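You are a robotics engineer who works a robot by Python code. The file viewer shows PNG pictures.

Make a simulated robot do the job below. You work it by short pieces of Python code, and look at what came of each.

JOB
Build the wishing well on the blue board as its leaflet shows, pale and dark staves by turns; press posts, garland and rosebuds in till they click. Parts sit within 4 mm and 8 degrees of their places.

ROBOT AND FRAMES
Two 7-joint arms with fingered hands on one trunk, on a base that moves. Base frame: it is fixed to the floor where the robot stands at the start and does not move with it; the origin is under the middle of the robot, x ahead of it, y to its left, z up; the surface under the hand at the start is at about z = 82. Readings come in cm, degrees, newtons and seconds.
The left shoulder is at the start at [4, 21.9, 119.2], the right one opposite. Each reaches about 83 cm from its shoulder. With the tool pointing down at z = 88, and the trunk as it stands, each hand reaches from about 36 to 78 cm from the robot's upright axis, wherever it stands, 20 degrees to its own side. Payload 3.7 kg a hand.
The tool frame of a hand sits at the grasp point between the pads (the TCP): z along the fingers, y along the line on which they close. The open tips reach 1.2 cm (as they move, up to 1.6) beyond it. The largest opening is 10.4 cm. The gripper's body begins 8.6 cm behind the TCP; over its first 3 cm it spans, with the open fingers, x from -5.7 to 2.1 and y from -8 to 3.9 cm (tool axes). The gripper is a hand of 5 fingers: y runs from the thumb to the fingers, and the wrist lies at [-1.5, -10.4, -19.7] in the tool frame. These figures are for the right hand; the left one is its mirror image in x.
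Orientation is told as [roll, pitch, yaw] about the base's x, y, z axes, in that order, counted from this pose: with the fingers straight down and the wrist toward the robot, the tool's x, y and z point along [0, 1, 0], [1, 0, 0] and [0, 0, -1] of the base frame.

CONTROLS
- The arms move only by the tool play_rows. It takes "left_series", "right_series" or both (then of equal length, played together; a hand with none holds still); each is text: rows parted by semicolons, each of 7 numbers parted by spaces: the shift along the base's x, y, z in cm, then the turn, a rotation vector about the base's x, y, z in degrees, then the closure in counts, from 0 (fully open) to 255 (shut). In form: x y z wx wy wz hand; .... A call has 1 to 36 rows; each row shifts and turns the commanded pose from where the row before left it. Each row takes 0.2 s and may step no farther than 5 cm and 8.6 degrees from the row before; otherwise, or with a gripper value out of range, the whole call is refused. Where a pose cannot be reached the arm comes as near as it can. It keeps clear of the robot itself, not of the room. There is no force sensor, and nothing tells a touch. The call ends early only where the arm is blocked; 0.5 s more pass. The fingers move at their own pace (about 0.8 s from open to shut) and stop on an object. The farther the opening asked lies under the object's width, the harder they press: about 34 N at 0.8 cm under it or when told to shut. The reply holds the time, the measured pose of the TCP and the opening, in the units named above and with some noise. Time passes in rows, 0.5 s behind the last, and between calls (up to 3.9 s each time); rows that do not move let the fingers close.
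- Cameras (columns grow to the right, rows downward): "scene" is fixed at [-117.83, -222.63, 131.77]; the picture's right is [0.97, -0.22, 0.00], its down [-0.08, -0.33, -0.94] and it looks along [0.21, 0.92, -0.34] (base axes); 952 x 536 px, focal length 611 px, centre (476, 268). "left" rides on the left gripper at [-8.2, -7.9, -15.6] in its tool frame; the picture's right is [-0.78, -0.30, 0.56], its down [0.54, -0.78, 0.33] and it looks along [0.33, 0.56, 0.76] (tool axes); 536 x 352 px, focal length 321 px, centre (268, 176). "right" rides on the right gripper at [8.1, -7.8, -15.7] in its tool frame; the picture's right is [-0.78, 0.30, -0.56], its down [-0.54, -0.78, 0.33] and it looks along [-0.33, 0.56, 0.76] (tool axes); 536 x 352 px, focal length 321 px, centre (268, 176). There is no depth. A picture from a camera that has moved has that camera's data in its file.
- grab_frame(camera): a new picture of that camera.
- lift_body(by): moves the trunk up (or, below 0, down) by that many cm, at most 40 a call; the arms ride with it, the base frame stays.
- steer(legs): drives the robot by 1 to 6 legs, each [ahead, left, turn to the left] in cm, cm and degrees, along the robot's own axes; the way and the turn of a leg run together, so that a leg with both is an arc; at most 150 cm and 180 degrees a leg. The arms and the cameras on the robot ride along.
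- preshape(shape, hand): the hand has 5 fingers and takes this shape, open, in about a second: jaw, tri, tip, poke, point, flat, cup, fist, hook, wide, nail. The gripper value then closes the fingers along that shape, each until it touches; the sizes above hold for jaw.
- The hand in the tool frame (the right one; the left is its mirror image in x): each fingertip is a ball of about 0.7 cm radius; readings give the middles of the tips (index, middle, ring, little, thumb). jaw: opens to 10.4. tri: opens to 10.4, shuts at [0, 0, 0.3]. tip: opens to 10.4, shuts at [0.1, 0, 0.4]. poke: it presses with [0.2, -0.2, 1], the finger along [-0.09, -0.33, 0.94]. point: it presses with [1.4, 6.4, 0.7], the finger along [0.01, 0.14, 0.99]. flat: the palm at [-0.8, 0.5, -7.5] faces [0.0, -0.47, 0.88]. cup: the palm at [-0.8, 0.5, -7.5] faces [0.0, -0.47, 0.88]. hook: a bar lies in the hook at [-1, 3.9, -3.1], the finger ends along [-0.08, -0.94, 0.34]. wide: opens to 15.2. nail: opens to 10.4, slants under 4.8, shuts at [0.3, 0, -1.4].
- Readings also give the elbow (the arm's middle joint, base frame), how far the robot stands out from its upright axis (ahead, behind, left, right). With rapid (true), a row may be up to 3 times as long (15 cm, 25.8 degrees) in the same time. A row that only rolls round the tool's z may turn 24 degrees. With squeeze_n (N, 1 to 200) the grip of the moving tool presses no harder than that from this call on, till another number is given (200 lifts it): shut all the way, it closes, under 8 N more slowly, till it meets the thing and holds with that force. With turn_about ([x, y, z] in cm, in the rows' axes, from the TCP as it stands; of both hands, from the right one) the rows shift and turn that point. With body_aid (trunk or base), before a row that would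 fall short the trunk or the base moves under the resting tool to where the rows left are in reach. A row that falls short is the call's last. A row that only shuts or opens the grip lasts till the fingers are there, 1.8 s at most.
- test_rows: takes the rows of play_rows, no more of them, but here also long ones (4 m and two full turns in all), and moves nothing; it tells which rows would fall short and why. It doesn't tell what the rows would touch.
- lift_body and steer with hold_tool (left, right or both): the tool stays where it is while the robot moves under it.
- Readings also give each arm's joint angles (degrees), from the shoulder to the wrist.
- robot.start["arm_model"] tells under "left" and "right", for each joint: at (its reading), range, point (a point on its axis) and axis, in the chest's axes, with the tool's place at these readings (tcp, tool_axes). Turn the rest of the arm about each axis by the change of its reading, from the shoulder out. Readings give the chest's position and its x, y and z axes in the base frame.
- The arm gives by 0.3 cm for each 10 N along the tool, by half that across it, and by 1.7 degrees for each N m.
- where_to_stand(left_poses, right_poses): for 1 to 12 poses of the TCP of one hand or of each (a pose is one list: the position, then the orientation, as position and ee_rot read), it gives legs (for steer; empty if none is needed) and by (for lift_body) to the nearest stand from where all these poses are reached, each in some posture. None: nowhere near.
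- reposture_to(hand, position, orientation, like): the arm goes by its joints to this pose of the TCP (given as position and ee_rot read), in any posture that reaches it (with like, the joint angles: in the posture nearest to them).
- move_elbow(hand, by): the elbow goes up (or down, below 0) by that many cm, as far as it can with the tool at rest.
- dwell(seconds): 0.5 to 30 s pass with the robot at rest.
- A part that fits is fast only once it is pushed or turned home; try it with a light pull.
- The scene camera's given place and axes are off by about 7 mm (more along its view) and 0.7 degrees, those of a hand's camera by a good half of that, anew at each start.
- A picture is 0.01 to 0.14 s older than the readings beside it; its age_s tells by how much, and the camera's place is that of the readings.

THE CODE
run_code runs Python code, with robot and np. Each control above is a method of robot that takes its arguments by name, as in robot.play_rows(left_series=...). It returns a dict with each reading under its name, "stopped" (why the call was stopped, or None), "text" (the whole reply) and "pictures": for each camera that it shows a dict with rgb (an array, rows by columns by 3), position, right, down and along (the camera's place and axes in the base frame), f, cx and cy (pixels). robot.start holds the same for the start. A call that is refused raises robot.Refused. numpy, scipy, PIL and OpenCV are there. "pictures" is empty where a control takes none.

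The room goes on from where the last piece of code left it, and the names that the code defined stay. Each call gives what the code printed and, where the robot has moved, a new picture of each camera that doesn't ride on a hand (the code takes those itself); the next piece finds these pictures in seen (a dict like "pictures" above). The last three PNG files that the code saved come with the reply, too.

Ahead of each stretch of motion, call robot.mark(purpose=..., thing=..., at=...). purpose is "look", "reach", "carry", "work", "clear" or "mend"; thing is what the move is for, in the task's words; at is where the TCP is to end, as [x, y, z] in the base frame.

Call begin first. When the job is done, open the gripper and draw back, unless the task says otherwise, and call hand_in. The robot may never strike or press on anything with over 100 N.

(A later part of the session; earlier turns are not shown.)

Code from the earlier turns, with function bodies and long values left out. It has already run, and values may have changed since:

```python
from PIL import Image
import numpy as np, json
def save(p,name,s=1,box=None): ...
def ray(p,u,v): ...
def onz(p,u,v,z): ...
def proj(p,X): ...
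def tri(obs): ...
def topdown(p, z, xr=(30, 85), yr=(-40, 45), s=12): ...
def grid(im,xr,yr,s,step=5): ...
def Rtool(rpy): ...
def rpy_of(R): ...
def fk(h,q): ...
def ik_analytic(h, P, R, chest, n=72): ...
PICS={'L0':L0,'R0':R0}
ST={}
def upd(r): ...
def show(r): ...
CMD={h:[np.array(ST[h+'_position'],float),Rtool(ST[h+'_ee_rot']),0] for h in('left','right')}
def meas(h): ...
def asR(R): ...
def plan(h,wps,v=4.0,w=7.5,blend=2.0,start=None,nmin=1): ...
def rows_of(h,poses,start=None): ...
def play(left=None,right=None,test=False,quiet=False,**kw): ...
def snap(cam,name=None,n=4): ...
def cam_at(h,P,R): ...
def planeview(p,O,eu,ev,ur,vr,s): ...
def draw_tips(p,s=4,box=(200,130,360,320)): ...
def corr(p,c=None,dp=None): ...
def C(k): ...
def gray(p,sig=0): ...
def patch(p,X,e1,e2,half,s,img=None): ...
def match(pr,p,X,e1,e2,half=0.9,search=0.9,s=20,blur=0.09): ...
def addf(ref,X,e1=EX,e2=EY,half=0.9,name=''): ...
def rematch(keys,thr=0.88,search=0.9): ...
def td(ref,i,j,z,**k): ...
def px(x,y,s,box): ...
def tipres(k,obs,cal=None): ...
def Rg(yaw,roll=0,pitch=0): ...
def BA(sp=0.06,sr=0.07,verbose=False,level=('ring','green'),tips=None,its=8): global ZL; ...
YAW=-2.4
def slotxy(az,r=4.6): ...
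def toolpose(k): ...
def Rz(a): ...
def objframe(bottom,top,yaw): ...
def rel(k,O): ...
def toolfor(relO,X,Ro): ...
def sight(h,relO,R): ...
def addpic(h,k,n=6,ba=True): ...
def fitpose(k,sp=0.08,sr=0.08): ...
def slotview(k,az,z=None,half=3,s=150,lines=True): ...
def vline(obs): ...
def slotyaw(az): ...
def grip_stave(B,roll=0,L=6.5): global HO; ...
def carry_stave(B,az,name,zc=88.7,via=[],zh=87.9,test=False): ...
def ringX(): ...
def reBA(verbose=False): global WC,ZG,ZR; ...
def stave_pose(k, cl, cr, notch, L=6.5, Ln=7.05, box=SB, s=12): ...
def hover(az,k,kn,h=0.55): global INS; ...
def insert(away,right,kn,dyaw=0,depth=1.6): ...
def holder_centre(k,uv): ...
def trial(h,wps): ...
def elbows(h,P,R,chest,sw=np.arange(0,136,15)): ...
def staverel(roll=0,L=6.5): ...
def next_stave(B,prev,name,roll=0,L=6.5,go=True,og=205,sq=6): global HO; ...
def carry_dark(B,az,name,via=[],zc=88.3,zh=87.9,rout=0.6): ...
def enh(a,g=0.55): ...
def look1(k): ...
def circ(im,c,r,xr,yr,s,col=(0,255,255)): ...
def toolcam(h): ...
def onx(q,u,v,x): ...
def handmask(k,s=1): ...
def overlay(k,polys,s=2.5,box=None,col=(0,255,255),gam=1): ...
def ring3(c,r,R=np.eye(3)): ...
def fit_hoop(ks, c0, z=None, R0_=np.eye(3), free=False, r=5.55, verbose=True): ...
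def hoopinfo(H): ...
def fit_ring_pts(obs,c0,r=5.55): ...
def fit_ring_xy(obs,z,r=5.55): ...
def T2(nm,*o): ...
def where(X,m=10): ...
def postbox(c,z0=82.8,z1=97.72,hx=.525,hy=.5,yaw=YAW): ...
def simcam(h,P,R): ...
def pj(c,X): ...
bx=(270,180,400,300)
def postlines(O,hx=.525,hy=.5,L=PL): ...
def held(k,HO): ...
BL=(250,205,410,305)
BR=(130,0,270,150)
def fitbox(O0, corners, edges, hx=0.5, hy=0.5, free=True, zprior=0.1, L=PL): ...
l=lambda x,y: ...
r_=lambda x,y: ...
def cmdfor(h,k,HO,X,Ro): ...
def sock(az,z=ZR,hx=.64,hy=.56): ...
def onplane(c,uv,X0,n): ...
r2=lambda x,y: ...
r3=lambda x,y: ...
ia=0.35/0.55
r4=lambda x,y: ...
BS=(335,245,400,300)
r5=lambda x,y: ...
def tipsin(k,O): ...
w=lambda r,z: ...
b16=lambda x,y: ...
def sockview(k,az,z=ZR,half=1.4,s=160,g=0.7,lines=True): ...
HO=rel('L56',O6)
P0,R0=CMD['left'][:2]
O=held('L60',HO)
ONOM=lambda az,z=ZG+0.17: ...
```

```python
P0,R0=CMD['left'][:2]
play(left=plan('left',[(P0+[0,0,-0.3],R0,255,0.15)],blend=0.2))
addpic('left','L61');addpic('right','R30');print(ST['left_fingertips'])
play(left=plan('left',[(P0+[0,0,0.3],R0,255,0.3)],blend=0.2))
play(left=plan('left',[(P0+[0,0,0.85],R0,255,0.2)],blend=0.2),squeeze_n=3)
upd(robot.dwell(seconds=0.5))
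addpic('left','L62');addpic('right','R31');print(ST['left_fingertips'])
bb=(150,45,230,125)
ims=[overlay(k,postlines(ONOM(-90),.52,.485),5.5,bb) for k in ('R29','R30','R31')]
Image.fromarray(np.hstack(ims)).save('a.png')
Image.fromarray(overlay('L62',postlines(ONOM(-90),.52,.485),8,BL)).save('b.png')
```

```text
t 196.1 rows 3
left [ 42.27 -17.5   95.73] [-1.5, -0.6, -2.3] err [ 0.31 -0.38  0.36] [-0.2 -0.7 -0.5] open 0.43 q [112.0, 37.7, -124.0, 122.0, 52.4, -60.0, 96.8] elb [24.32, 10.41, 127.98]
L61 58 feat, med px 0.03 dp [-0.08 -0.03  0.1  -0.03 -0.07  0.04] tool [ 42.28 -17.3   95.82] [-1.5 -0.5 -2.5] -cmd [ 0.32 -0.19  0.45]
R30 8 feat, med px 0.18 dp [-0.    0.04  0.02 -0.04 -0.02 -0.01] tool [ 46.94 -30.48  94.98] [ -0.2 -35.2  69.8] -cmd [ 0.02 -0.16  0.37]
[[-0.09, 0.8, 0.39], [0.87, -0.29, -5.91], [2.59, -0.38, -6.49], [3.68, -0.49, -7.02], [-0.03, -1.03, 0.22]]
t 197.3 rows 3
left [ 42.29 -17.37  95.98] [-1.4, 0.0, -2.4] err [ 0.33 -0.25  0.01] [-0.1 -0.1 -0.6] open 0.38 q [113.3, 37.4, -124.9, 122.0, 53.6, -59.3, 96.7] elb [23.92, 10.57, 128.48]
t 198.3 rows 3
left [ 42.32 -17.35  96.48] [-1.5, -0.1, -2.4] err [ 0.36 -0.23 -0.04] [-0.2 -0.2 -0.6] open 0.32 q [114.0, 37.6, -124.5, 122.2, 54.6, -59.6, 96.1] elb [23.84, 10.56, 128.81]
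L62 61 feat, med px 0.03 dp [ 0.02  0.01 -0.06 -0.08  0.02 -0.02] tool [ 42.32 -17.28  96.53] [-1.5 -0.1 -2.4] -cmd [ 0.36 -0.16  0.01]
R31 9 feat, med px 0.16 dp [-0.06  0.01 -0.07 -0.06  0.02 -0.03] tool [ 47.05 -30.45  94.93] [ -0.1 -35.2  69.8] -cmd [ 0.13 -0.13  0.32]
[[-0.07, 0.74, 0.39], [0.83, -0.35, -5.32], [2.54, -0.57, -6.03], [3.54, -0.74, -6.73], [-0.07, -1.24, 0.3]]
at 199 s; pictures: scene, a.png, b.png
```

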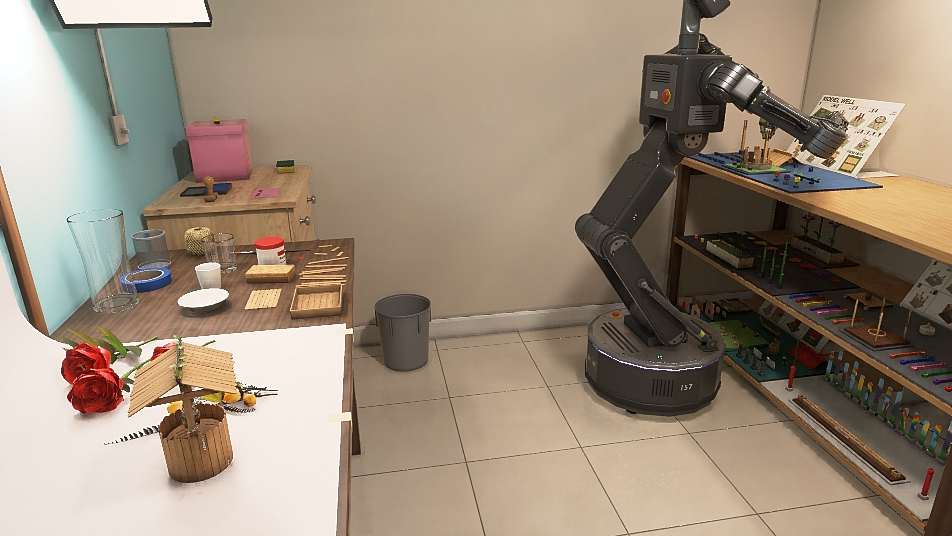

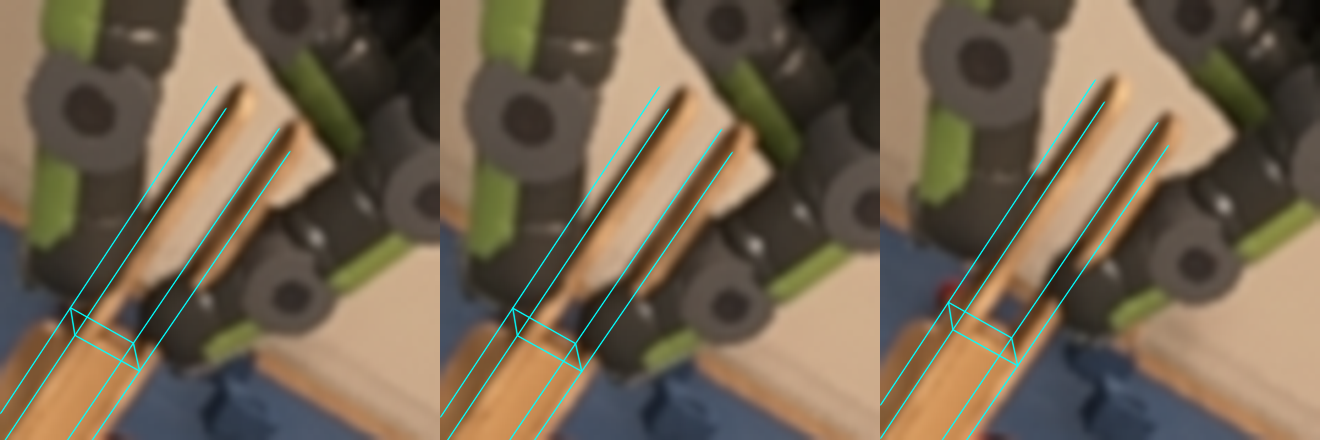

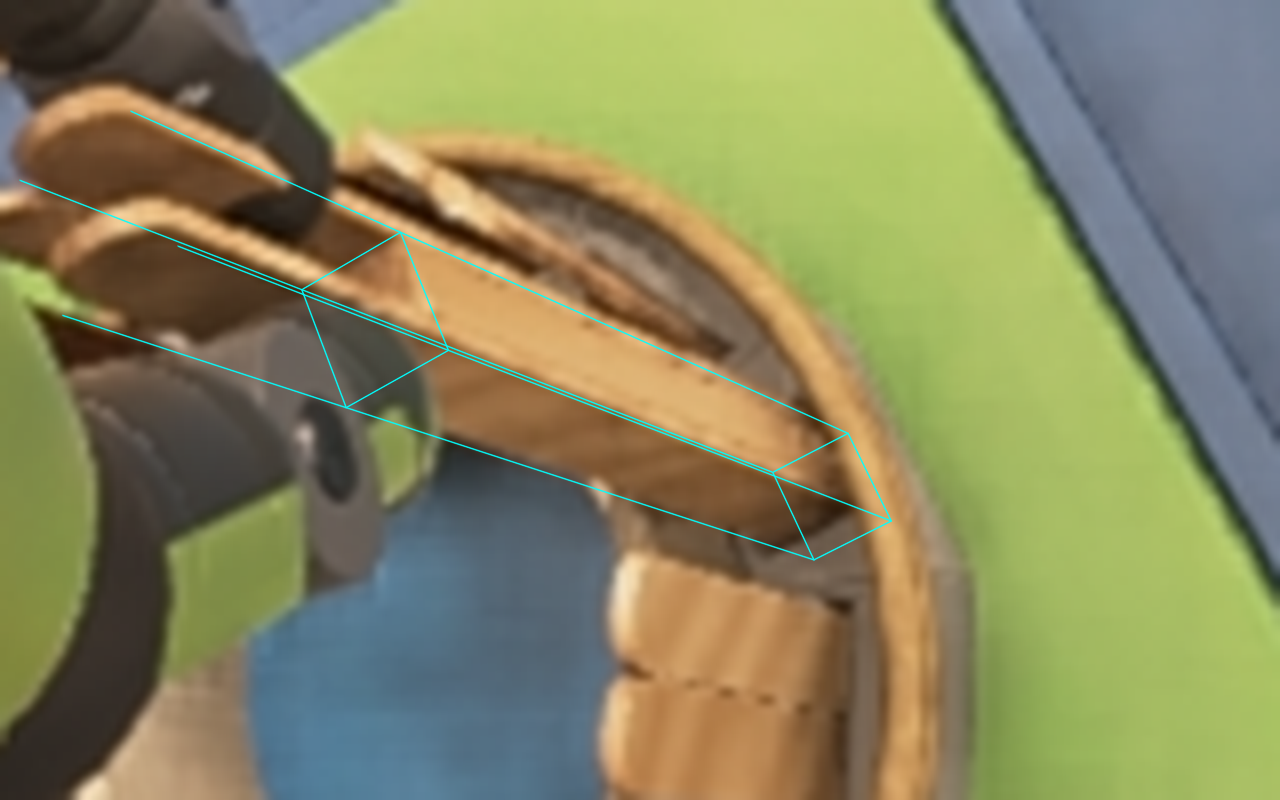

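```python
robot.mark(purpose='clear',thing='post',at=[42.3,-17.2,101])
P0,R0=CMD['left'][:2]
play(left=[[P0,R0,180]],quiet=True)
robot.mark(purpose='reach',thing='post',at=[58.4,18.5,95.2])
R=Rg(YAW+0.7)
wps=[(P0+[0,0,4.8],R0,180,2.2),((45,-10,102.5),R,180,3.5),((55.5,13,102.5),R,180,4.5),((58.2,18.7,100.8),R,180,3)]
trial('left',wps)
play(left=plan('left',wps,blend=2))
upd(robot.dwell(seconds=0.5))
addpic('left','L63');addpic('right','R32');print(ST['stands out'])
Image.fromarray(overlay('L63',postbox((58.31,18.48)),9,bx)).save('a.png')
Image.fromarray(overlay('R32',postlines(ONOM(-90),.52,.485)+postbox((58.31,18.48)),6,(60,30,260,210))).save('c.png');save(PICS['L63'],'b.png',2.5)
```

```text
every row is in reach

t 204.0 rows 14
left [ 58.6   18.5  100.76] [-0.4, -0.2, -2.6] err [ 0.4  -0.2  -0.04] [-0.4 -0.2 -0.9] open 2.98 q [104.6, 55.4, -114.7, 55.8, 108.1, -47.2, -6.1] elb [18.83, 17.53, 123.08]
L63 8 feat, med px 0.09 dp [ 0.03 -0.1  -0.06  0.03 -0.03  0.04] tool [ 58.51  18.5  100.87] [-0.4 -0.1 -2.5] -cmd [ 0.31 -0.2   0.07]
R32 7 feat, med px 0.21 dp [-0.06 -0.06  0.01 -0.01  0.01 -0.07] tool [ 47.   -30.36  94.97] [ -0.1 -35.1  69.8] -cmd [ 0.07 -0.04  0.35]
[67.6, 32.3, 55.0, 48.2]
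at 205 s; pictures: scene, a.png, c.png, b.png
```

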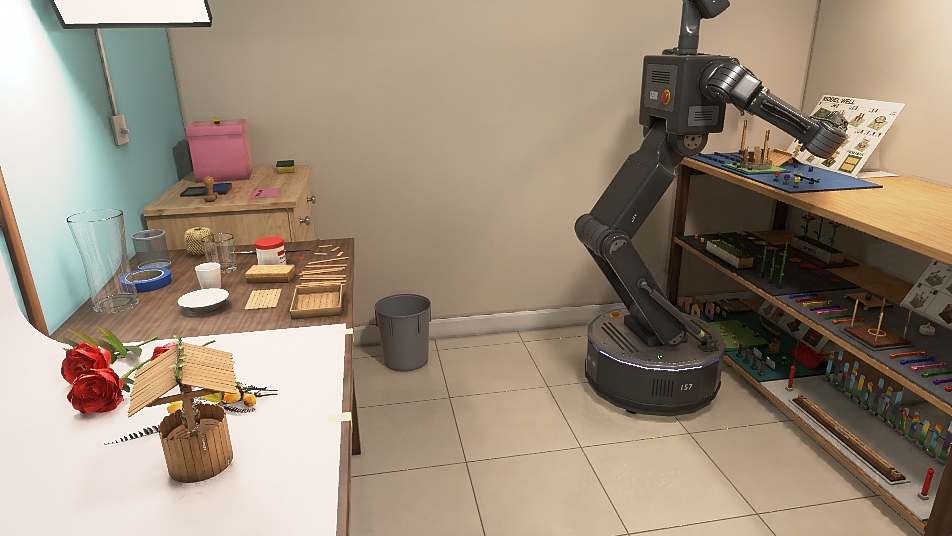

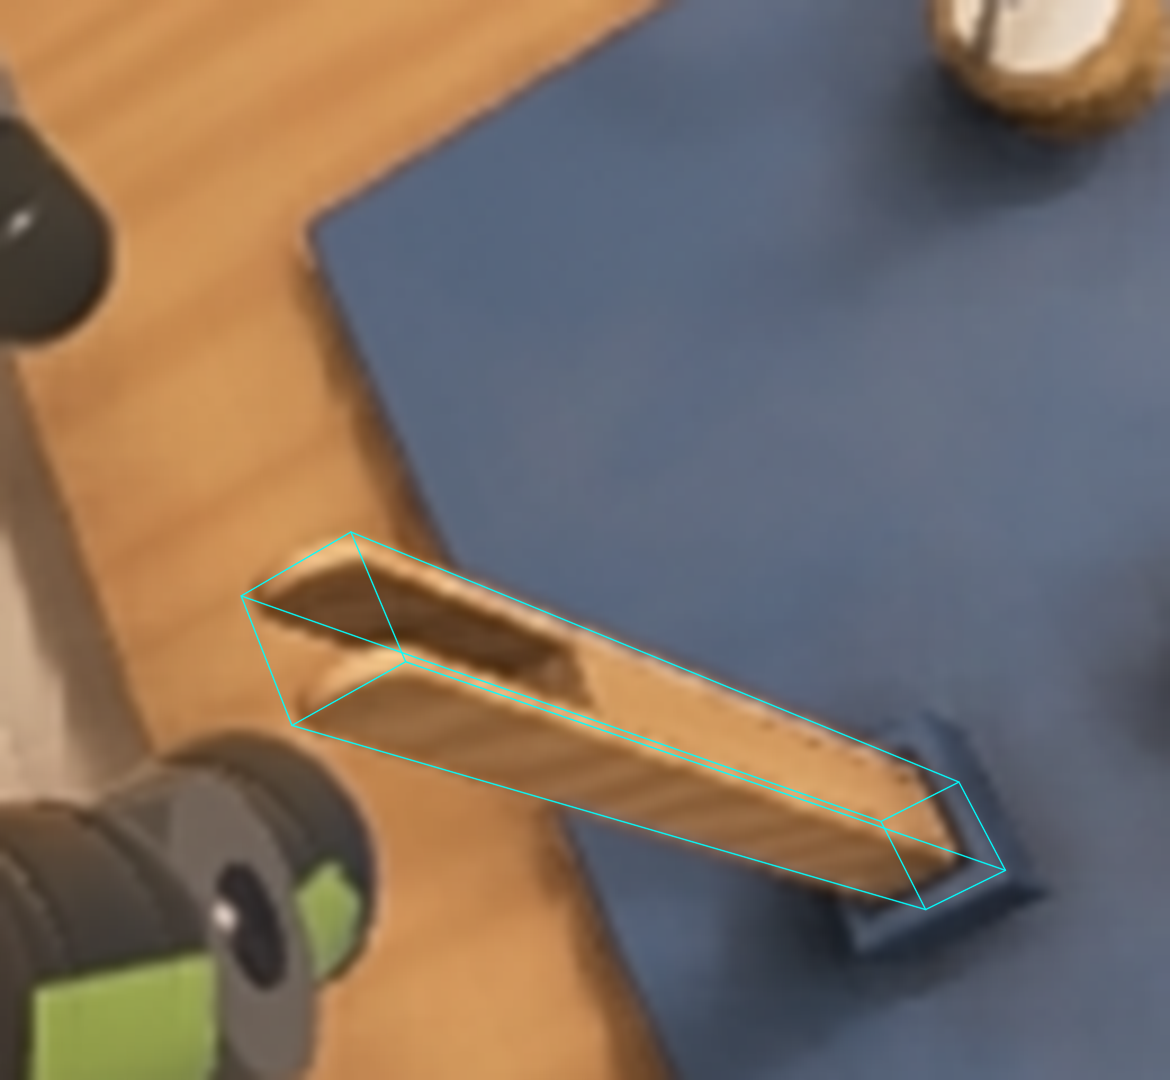

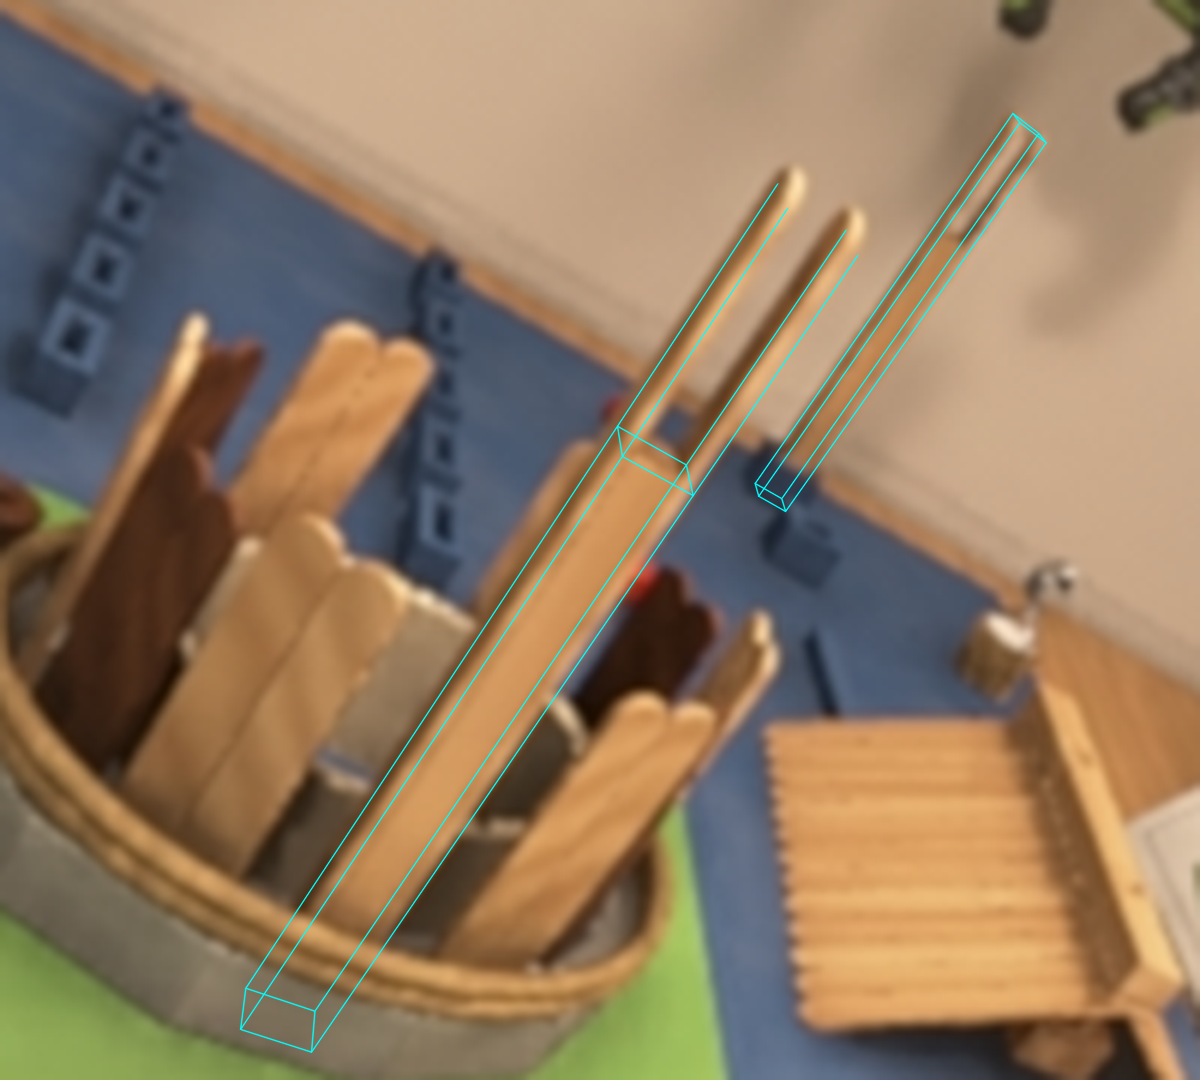

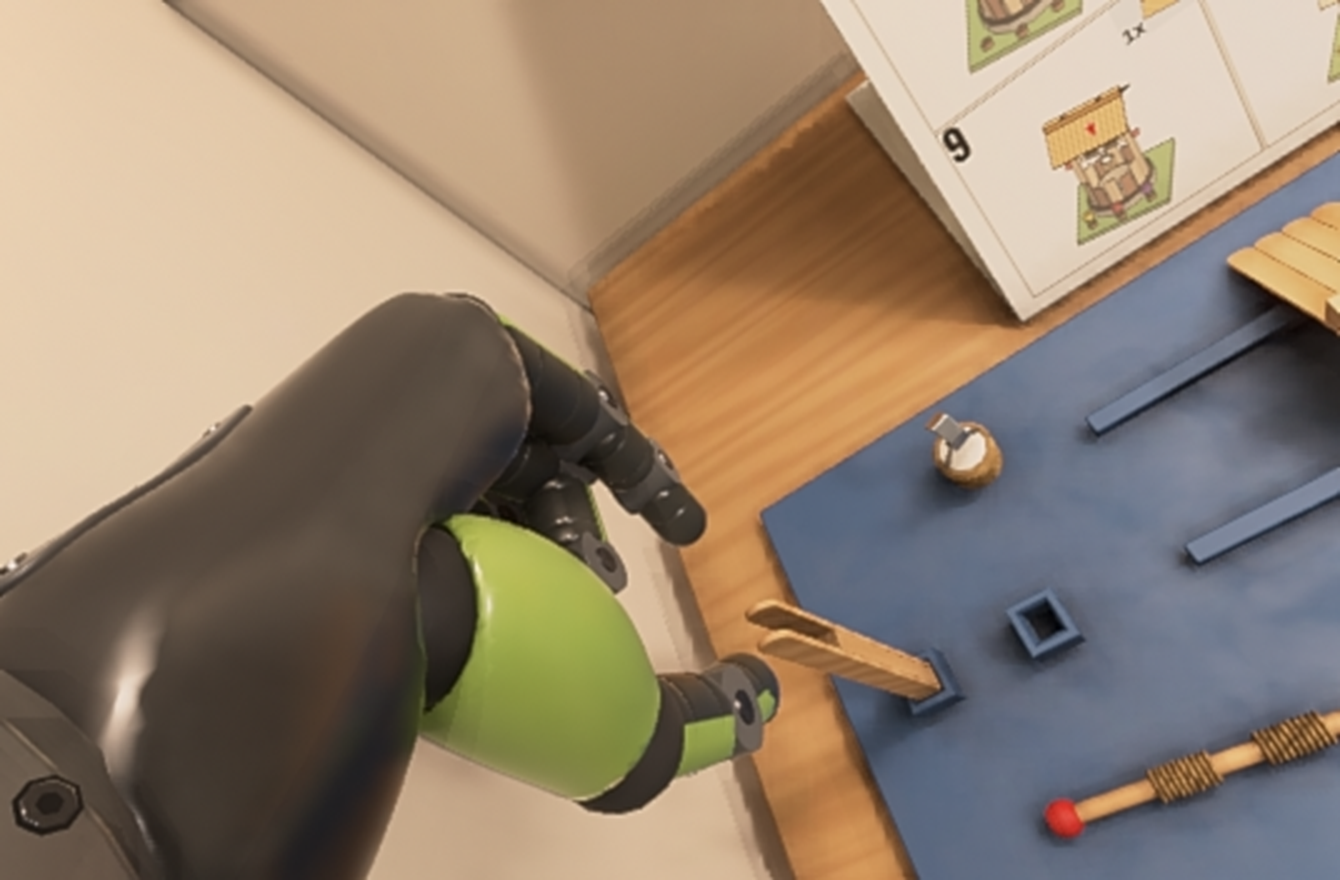

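```python
R=Rg(YAW+0.7);P=np.array([58.33,18.68,95.25])
pl=plan('left',[(P,R,190)],v=1.8,blend=1.5);pl.append([P,R,255])
play(left=pl,squeeze_n=5)
addpic('left','L64');print(ST['left_fingertips'])
Image.fromarray(overlay('L64',postbox((58.33,18.5)),7,(230,170,400,320))).save('c.png')
HO0=rel('L64',(np.array([58.33,18.5,82.8]),Rz(YAW)))
ok=0.3<ST['left_opening']<1.3
if ok:
    sx,sy=slotxy(90)
    robot.mark(purpose='carry',thing='post',at=[float(sx),float(sy),96.1])
    P0=CMD['left'][0]
    wps=[(P0+[0,0,2.0],R,255,1.0),(P0+[-0.8,-0.6,4.2],R,255,2),((53,10,103),R,255,3.2),((45,-3,105),R,255,3.4),((sx-0.1,sy+0.15,104.8),R,255,2.6)]
    play(left=plan('left',wps,blend=2.5))
    upd(robot.dwell(seconds=0.5))
    addpic('left','L65');addpic('right','R33')
    print(ST['left_fingertips'],ST['stands out'])
    O=held('L65',HO0);print(O[0])
    Image.fromarray(overlay('L65',postlines(O,.525,.485)+[sock(90)],8,BL)).save('a.png')
    Image.fromarray(overlay('R33',postlines(O,.525,.485),7,BR)).save('b.png')
```

```text
t 207.1 rows 5
left [58.71 18.49 95.34] [-0.4, -0.1, -2.6] err [ 0.38 -0.19  0.09] [-0.4 -0.1 -0.9] open 0.5 q [97.5, 54.9, -114.9, 55.1, 109.5, -40.2, -7.3] elb [19.45, 17.39, 121.08]
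L64 3 feat, med px 0.18 dp [ 0.07 -0.12  0.05 -0.03 -0.03  0.01] tool [58.52 18.45 95.25] [-0.5 -0.1 -2.5] -cmd [ 0.19 -0.23  0.  ]
[[-0.1, 1.01, 0.39], [0.93, -0.38, -5.17], [2.46, -0.71, -5.94], [3.58, -0.8, -6.49], [0.05, -1.05, 0.29]]
t 211.1 rows 15
left [ 42.62  -8.16 104.76] [-0.4, -0.1, -2.6] err [ 0.11 -0.13 -0.04] [-0.4 -0.1 -0.9] open 0.5 q [121.8, 57.0, -117.3, 122.6, 69.5, -63.7, 69.1] elb [15.97, 18.09, 128.5]
L65 72 feat, med px 0.04 dp [ 0.11  0.04 -0.02 -0.1  -0.01  0.09] tool [ 42.63  -8.21 104.68] [-0.5 -0.2 -2.5] -cmd [ 0.12 -0.18 -0.12]
R33 8 feat, med px 0.16 dp [-0.03  0.14  0.02  0.06 -0.02 -0.03] tool [ 47.04 -30.44  94.95] [ -0.1 -35.2  69.8] -cmd [ 0.12 -0.12  0.33]
[[-0.1, 1.01, 0.39], [0.9, -0.17, -5.64], [2.52, -0.43, -6.39], [3.62, -0.64, -6.91], [0.05, -1.05, 0.29]] [56.5, 32.2, 54.8, 48.2]
[42.44935104 -8.15084739 92.22322045]
at 212 s; pictures: scene, c.png, a.png, b.png
```

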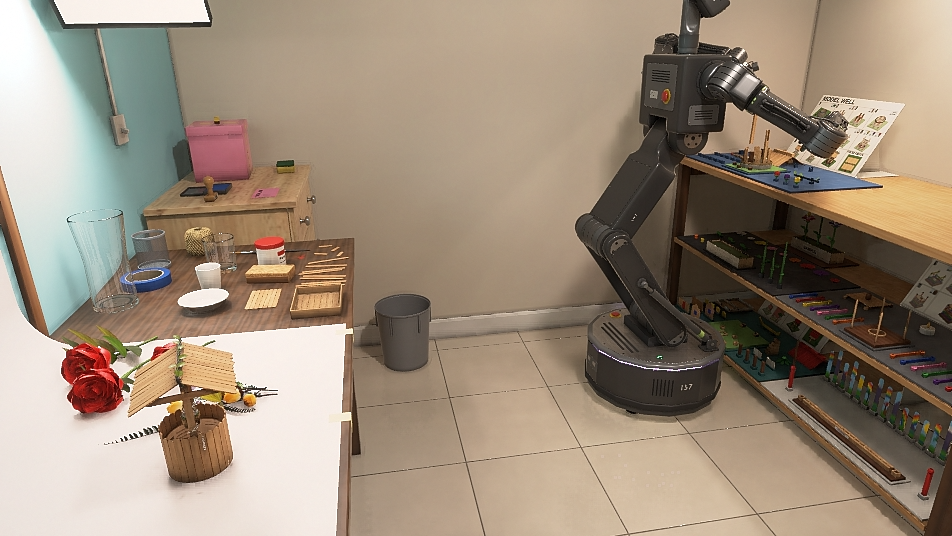

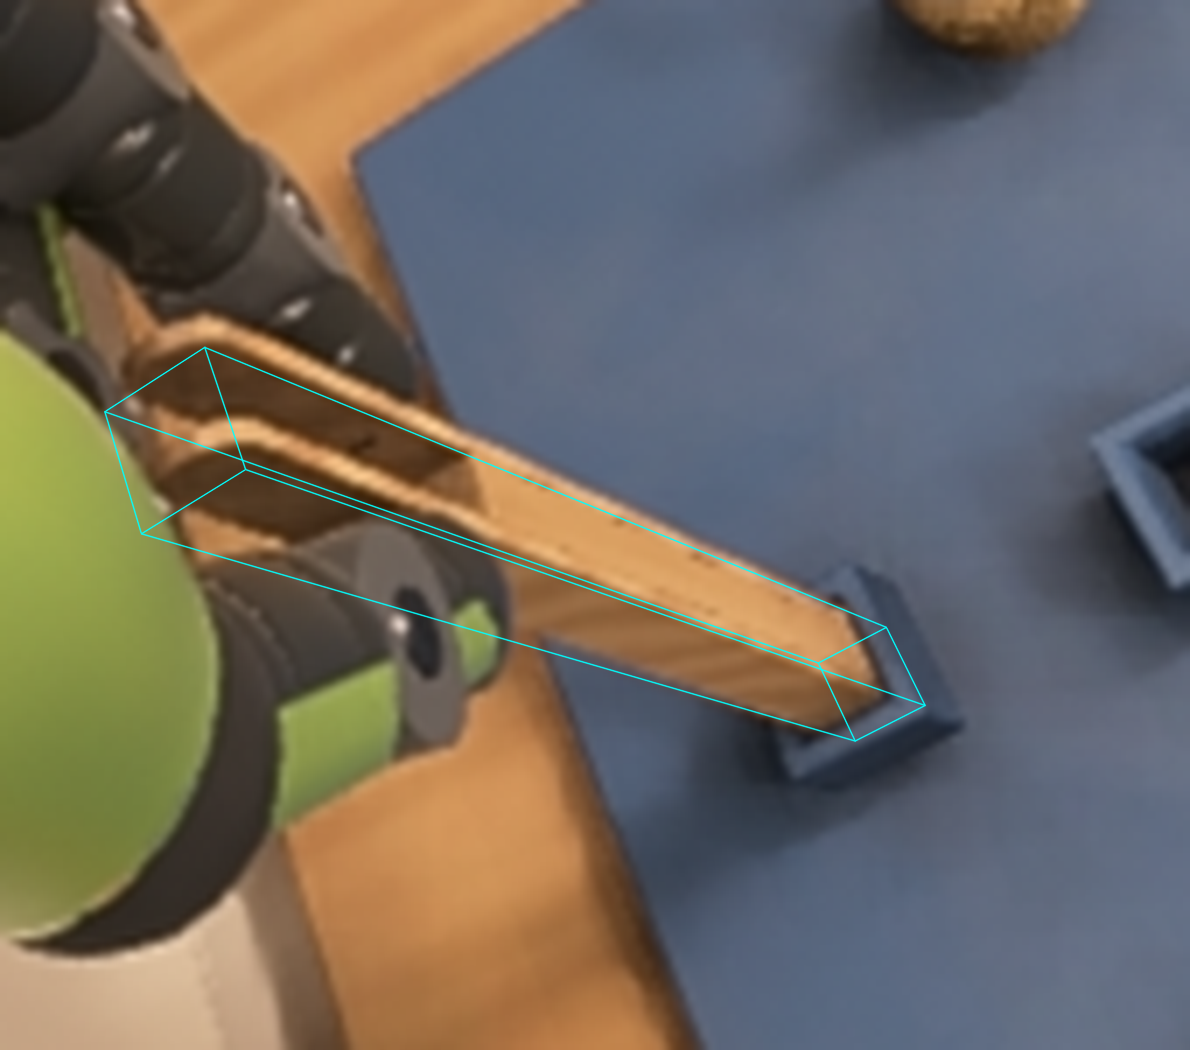

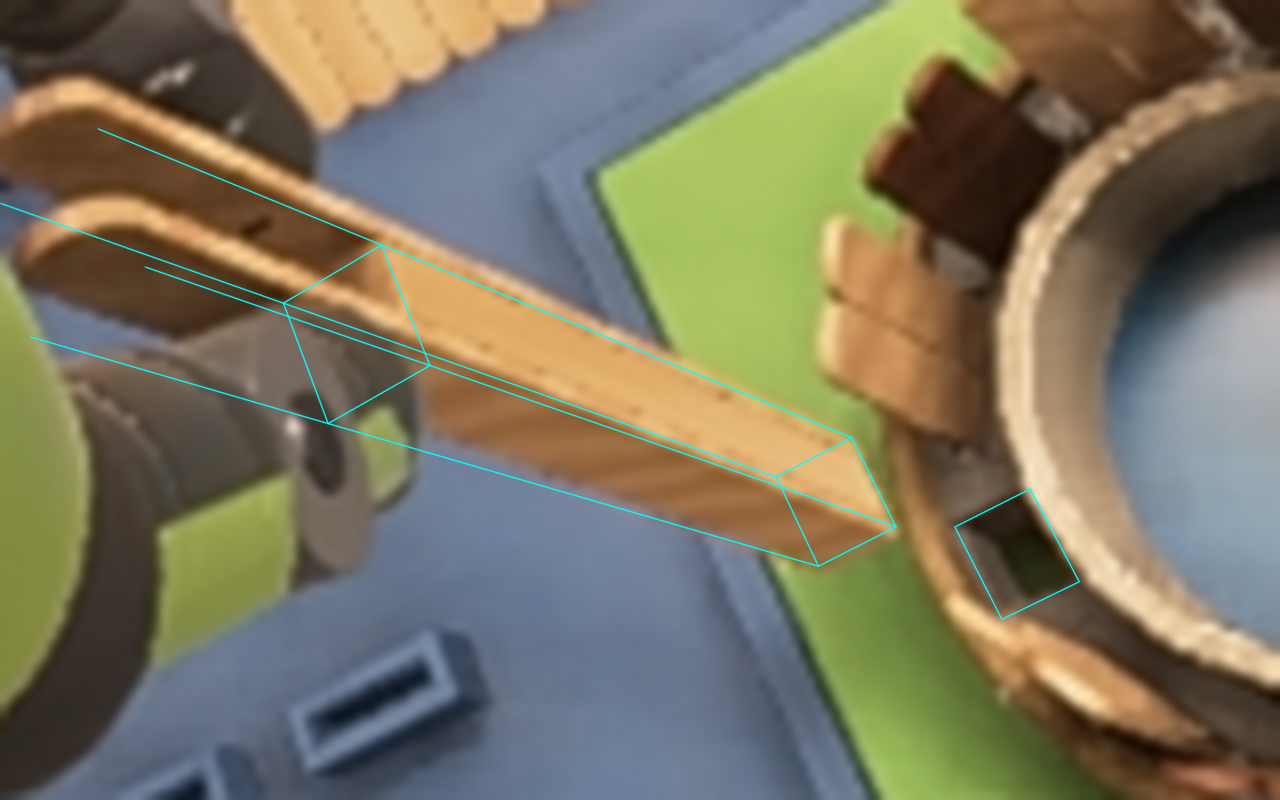

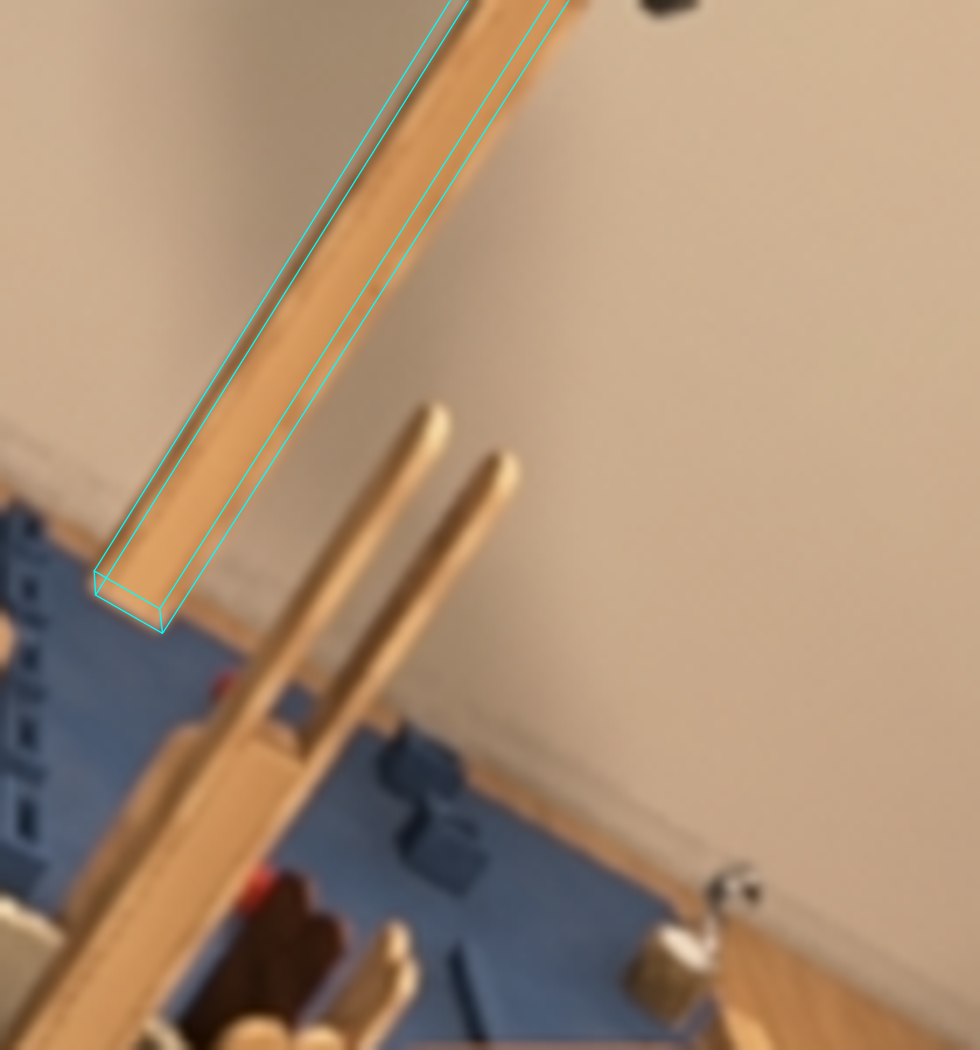

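```python
O1=fitbox(O,[('L65',(1,-1,0),l(855,440)),('L65',(-1,-1,0),l(897,530)),('L65',(-1,1,0),l(820,572)),('L65',(ia,-1,10.8),l(378,243)),('L65',(-ia,-1,10.8),l(400,305)),('R33',(-1,-1,0),r_(90,595)),('R33',(1,-1,0),r_(160,632))],
 [('L65',(1,-1),l(400,225)),('L65',(1,-1),l(200,122)),('L65',(1,-1),l(660,345)),('L65',(-1,-1),l(430,343)),('L65',(-1,-1),l(700,452)),('L65',(-1,-1),l(230,255)),('L65',(-1,1),l(445,432)),('L65',(-1,1),l(600,490)),('L65',(-1,1),l(740,542)),
  ('R33',(-1,1),r_(465,5)),('R33',(-1,1),r_(280,285)),('R33',(-1,1),r_(130,520)),('R33',(1,-1),r_(560,40)),('R33',(1,-1),r_(390,300)),('R33',(1,-1),r_(215,550))],hx=.525,hy=.485,zprior=.05)
print(tipsin('L65',O1))
Image.fromarray(overlay('L65',postlines(O1,.525,.485)+[sock(90)],8,BL)).save('a.png')
Image.fromarray(overlay('R33',postlines(O1,.525,.485),7,BR)).save('b.png')
Image.fromarray(np.hstack([sockview(k,90) for k in ('L65','L46')])).save('c.png')
```

```text
foot [42.41 -8.16 92.22] tilt(x,y) [ 1.5 -0.3] yaw -3.9 hx,hy [0.531 0.479] res [ 0.   0.1 -0.1  0.2 -0.2 -0.5  0.1 -1.3  0.8  0.6  0.2 -0.5 -0.2  0.1
  0.   1.   0.4 -0.4 -0.2  0.2  0.3  0.  -0.2 -0.5 -0.3  0.6 -0.7  0.3
 -0.  -0.   0.1 -0.1 -0.2]
[[0.91, -0.07, 12.1], [-1.15, 0.03, 12.14]]
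at 212 s; pictures: a.png, b.png, c.png
```

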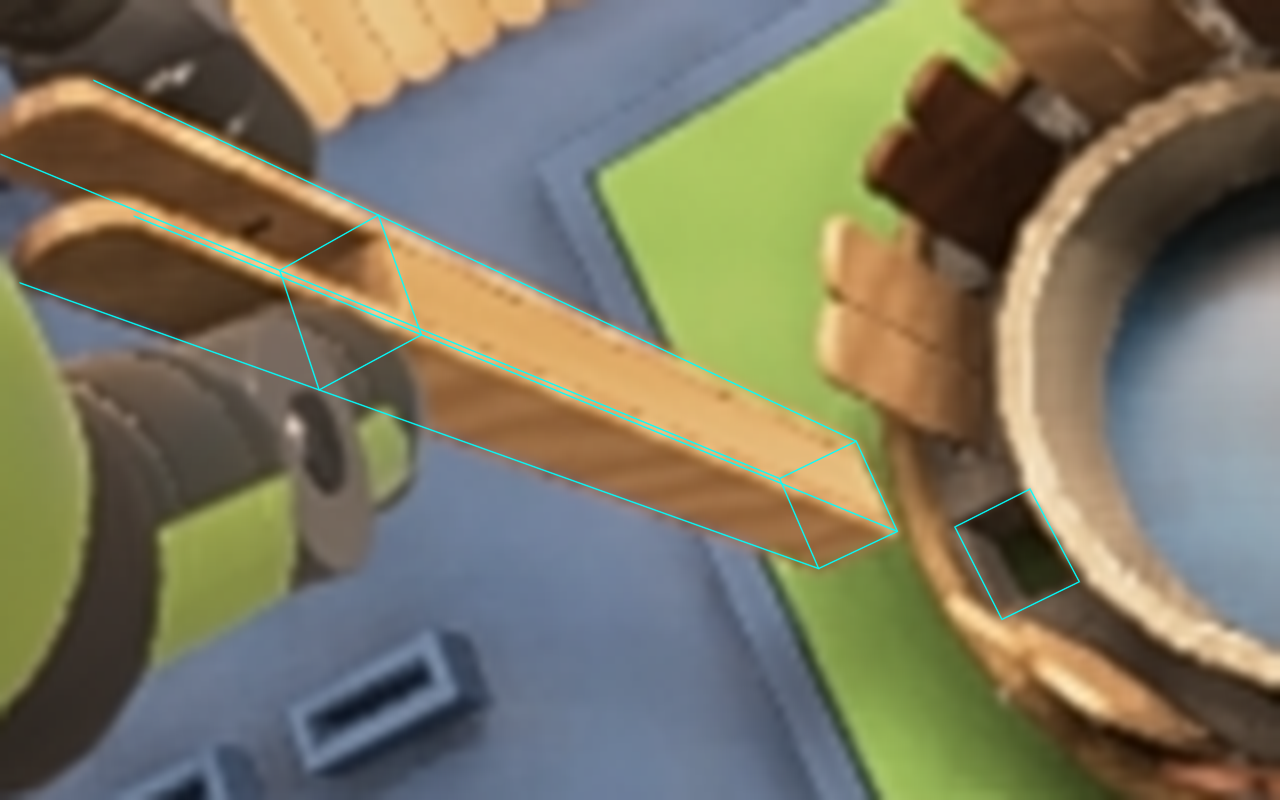

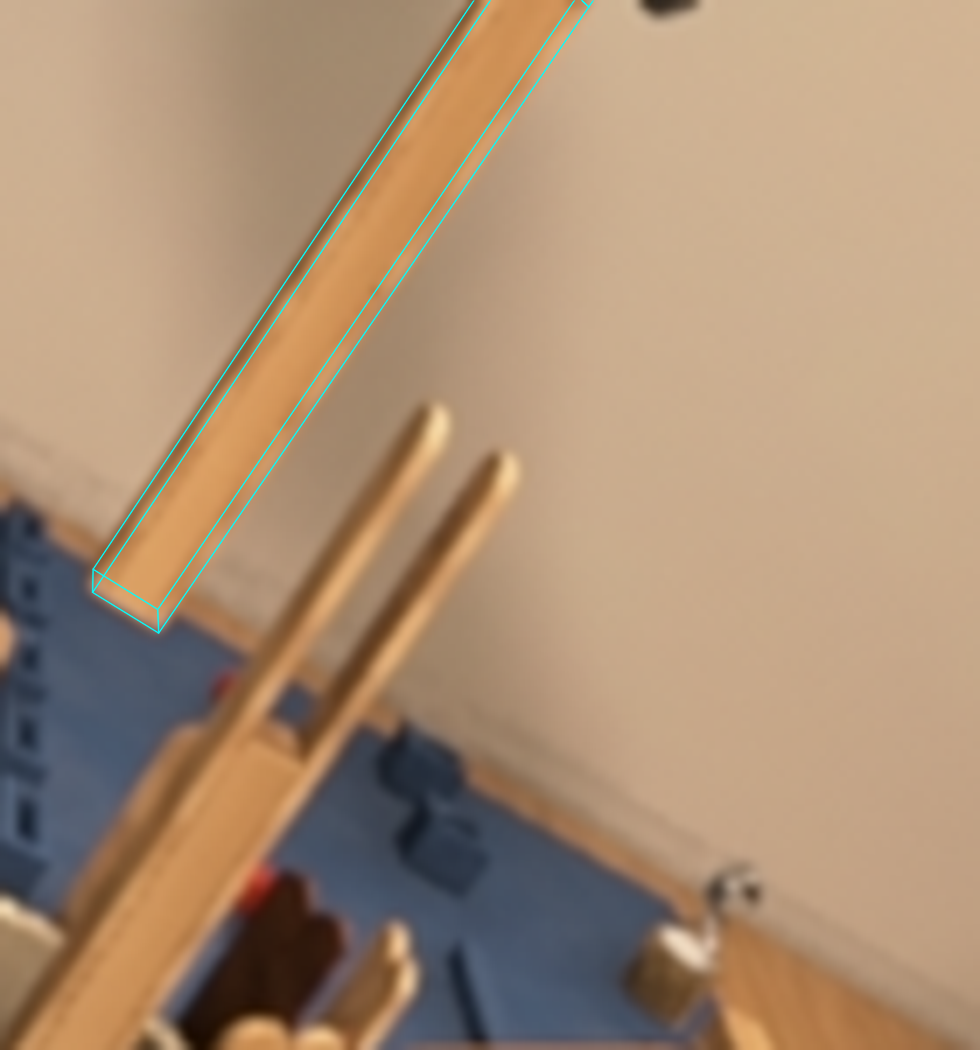

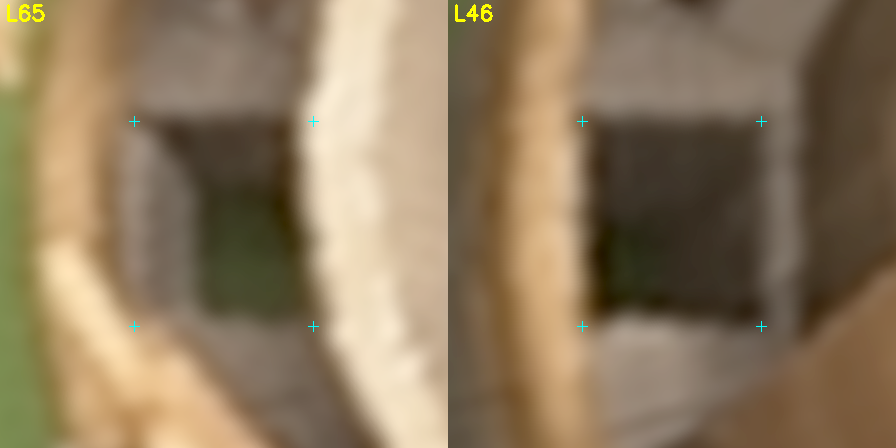

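```python
HO=rel('L65',O1)
w=lambda r,z,dx=0:(*cmdfor('left','L65',HO,np.array([*slotxy(90,r),z])+[dx,0,0],Rz(YAW)),255)
play(left=plan('left',[w(4.45,90.5,-.05)+(1.3,),w(4.4,87,-.08)+(1.6,),w(4.42,86.05,-.08)+(0.7,),w(4.58,85.7,-.08)+(0.35,)],blend=1.2))
upd(robot.dwell(seconds=0.5))
addpic('left','L66');addpic('right','R34')
O=held('L66',HO);print(O[0],slotxy(90),ST['left_fingertips'])
Image.fromarray(overlay('L66',postlines(O,.525,.485)+[sock(90)],8,BL)).save('a.png');save(PICS['L66'],'b.png',16,BS)
Image.fromarray(overlay('R34',postlines(O,.525,.485)+[sock(90)],6,(60,10,260,190))).save('c.png')
```

```text
t 213.3 rows 7
left [42.69 -8.16 98.19] [-0.5, -1.6, -0.9] err [ 0.39 -0.15 -0.09] [-0.3 -0.  -0.7] open 0.5 q [114.1, 56.2, -121.7, 124.6, 54.8, -60.2, 79.7] elb [17.23, 17.94, 125.98]
L66 59 feat, med px 0.04 dp [-0.08  0.05  0.02  0.03 -0.02  0.08] tool [42.65 -8.25 98.27] [-0.4 -1.6 -0.9] -cmd [ 0.35 -0.24 -0.01]
R34 8 feat, med px 0.17 dp [-0.02  0.16  0.02  0.05 -0.02 -0.04] tool [ 47.06 -30.43  94.94] [ -0.1 -35.1  69.8] -cmd [ 0.13 -0.11  0.33]
[42.74363397 -8.18721792 85.80950225] [42.61210984 -8.18072443] [[-0.1, 1.01, 0.39], [0.9, -0.17, -5.64], [2.52, -0.43, -6.39], [3.62, -0.64, -6.91], [0.05, -1.05, 0.29]]
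at 214 s; pictures: scene, a.png, b.png, c.png
```

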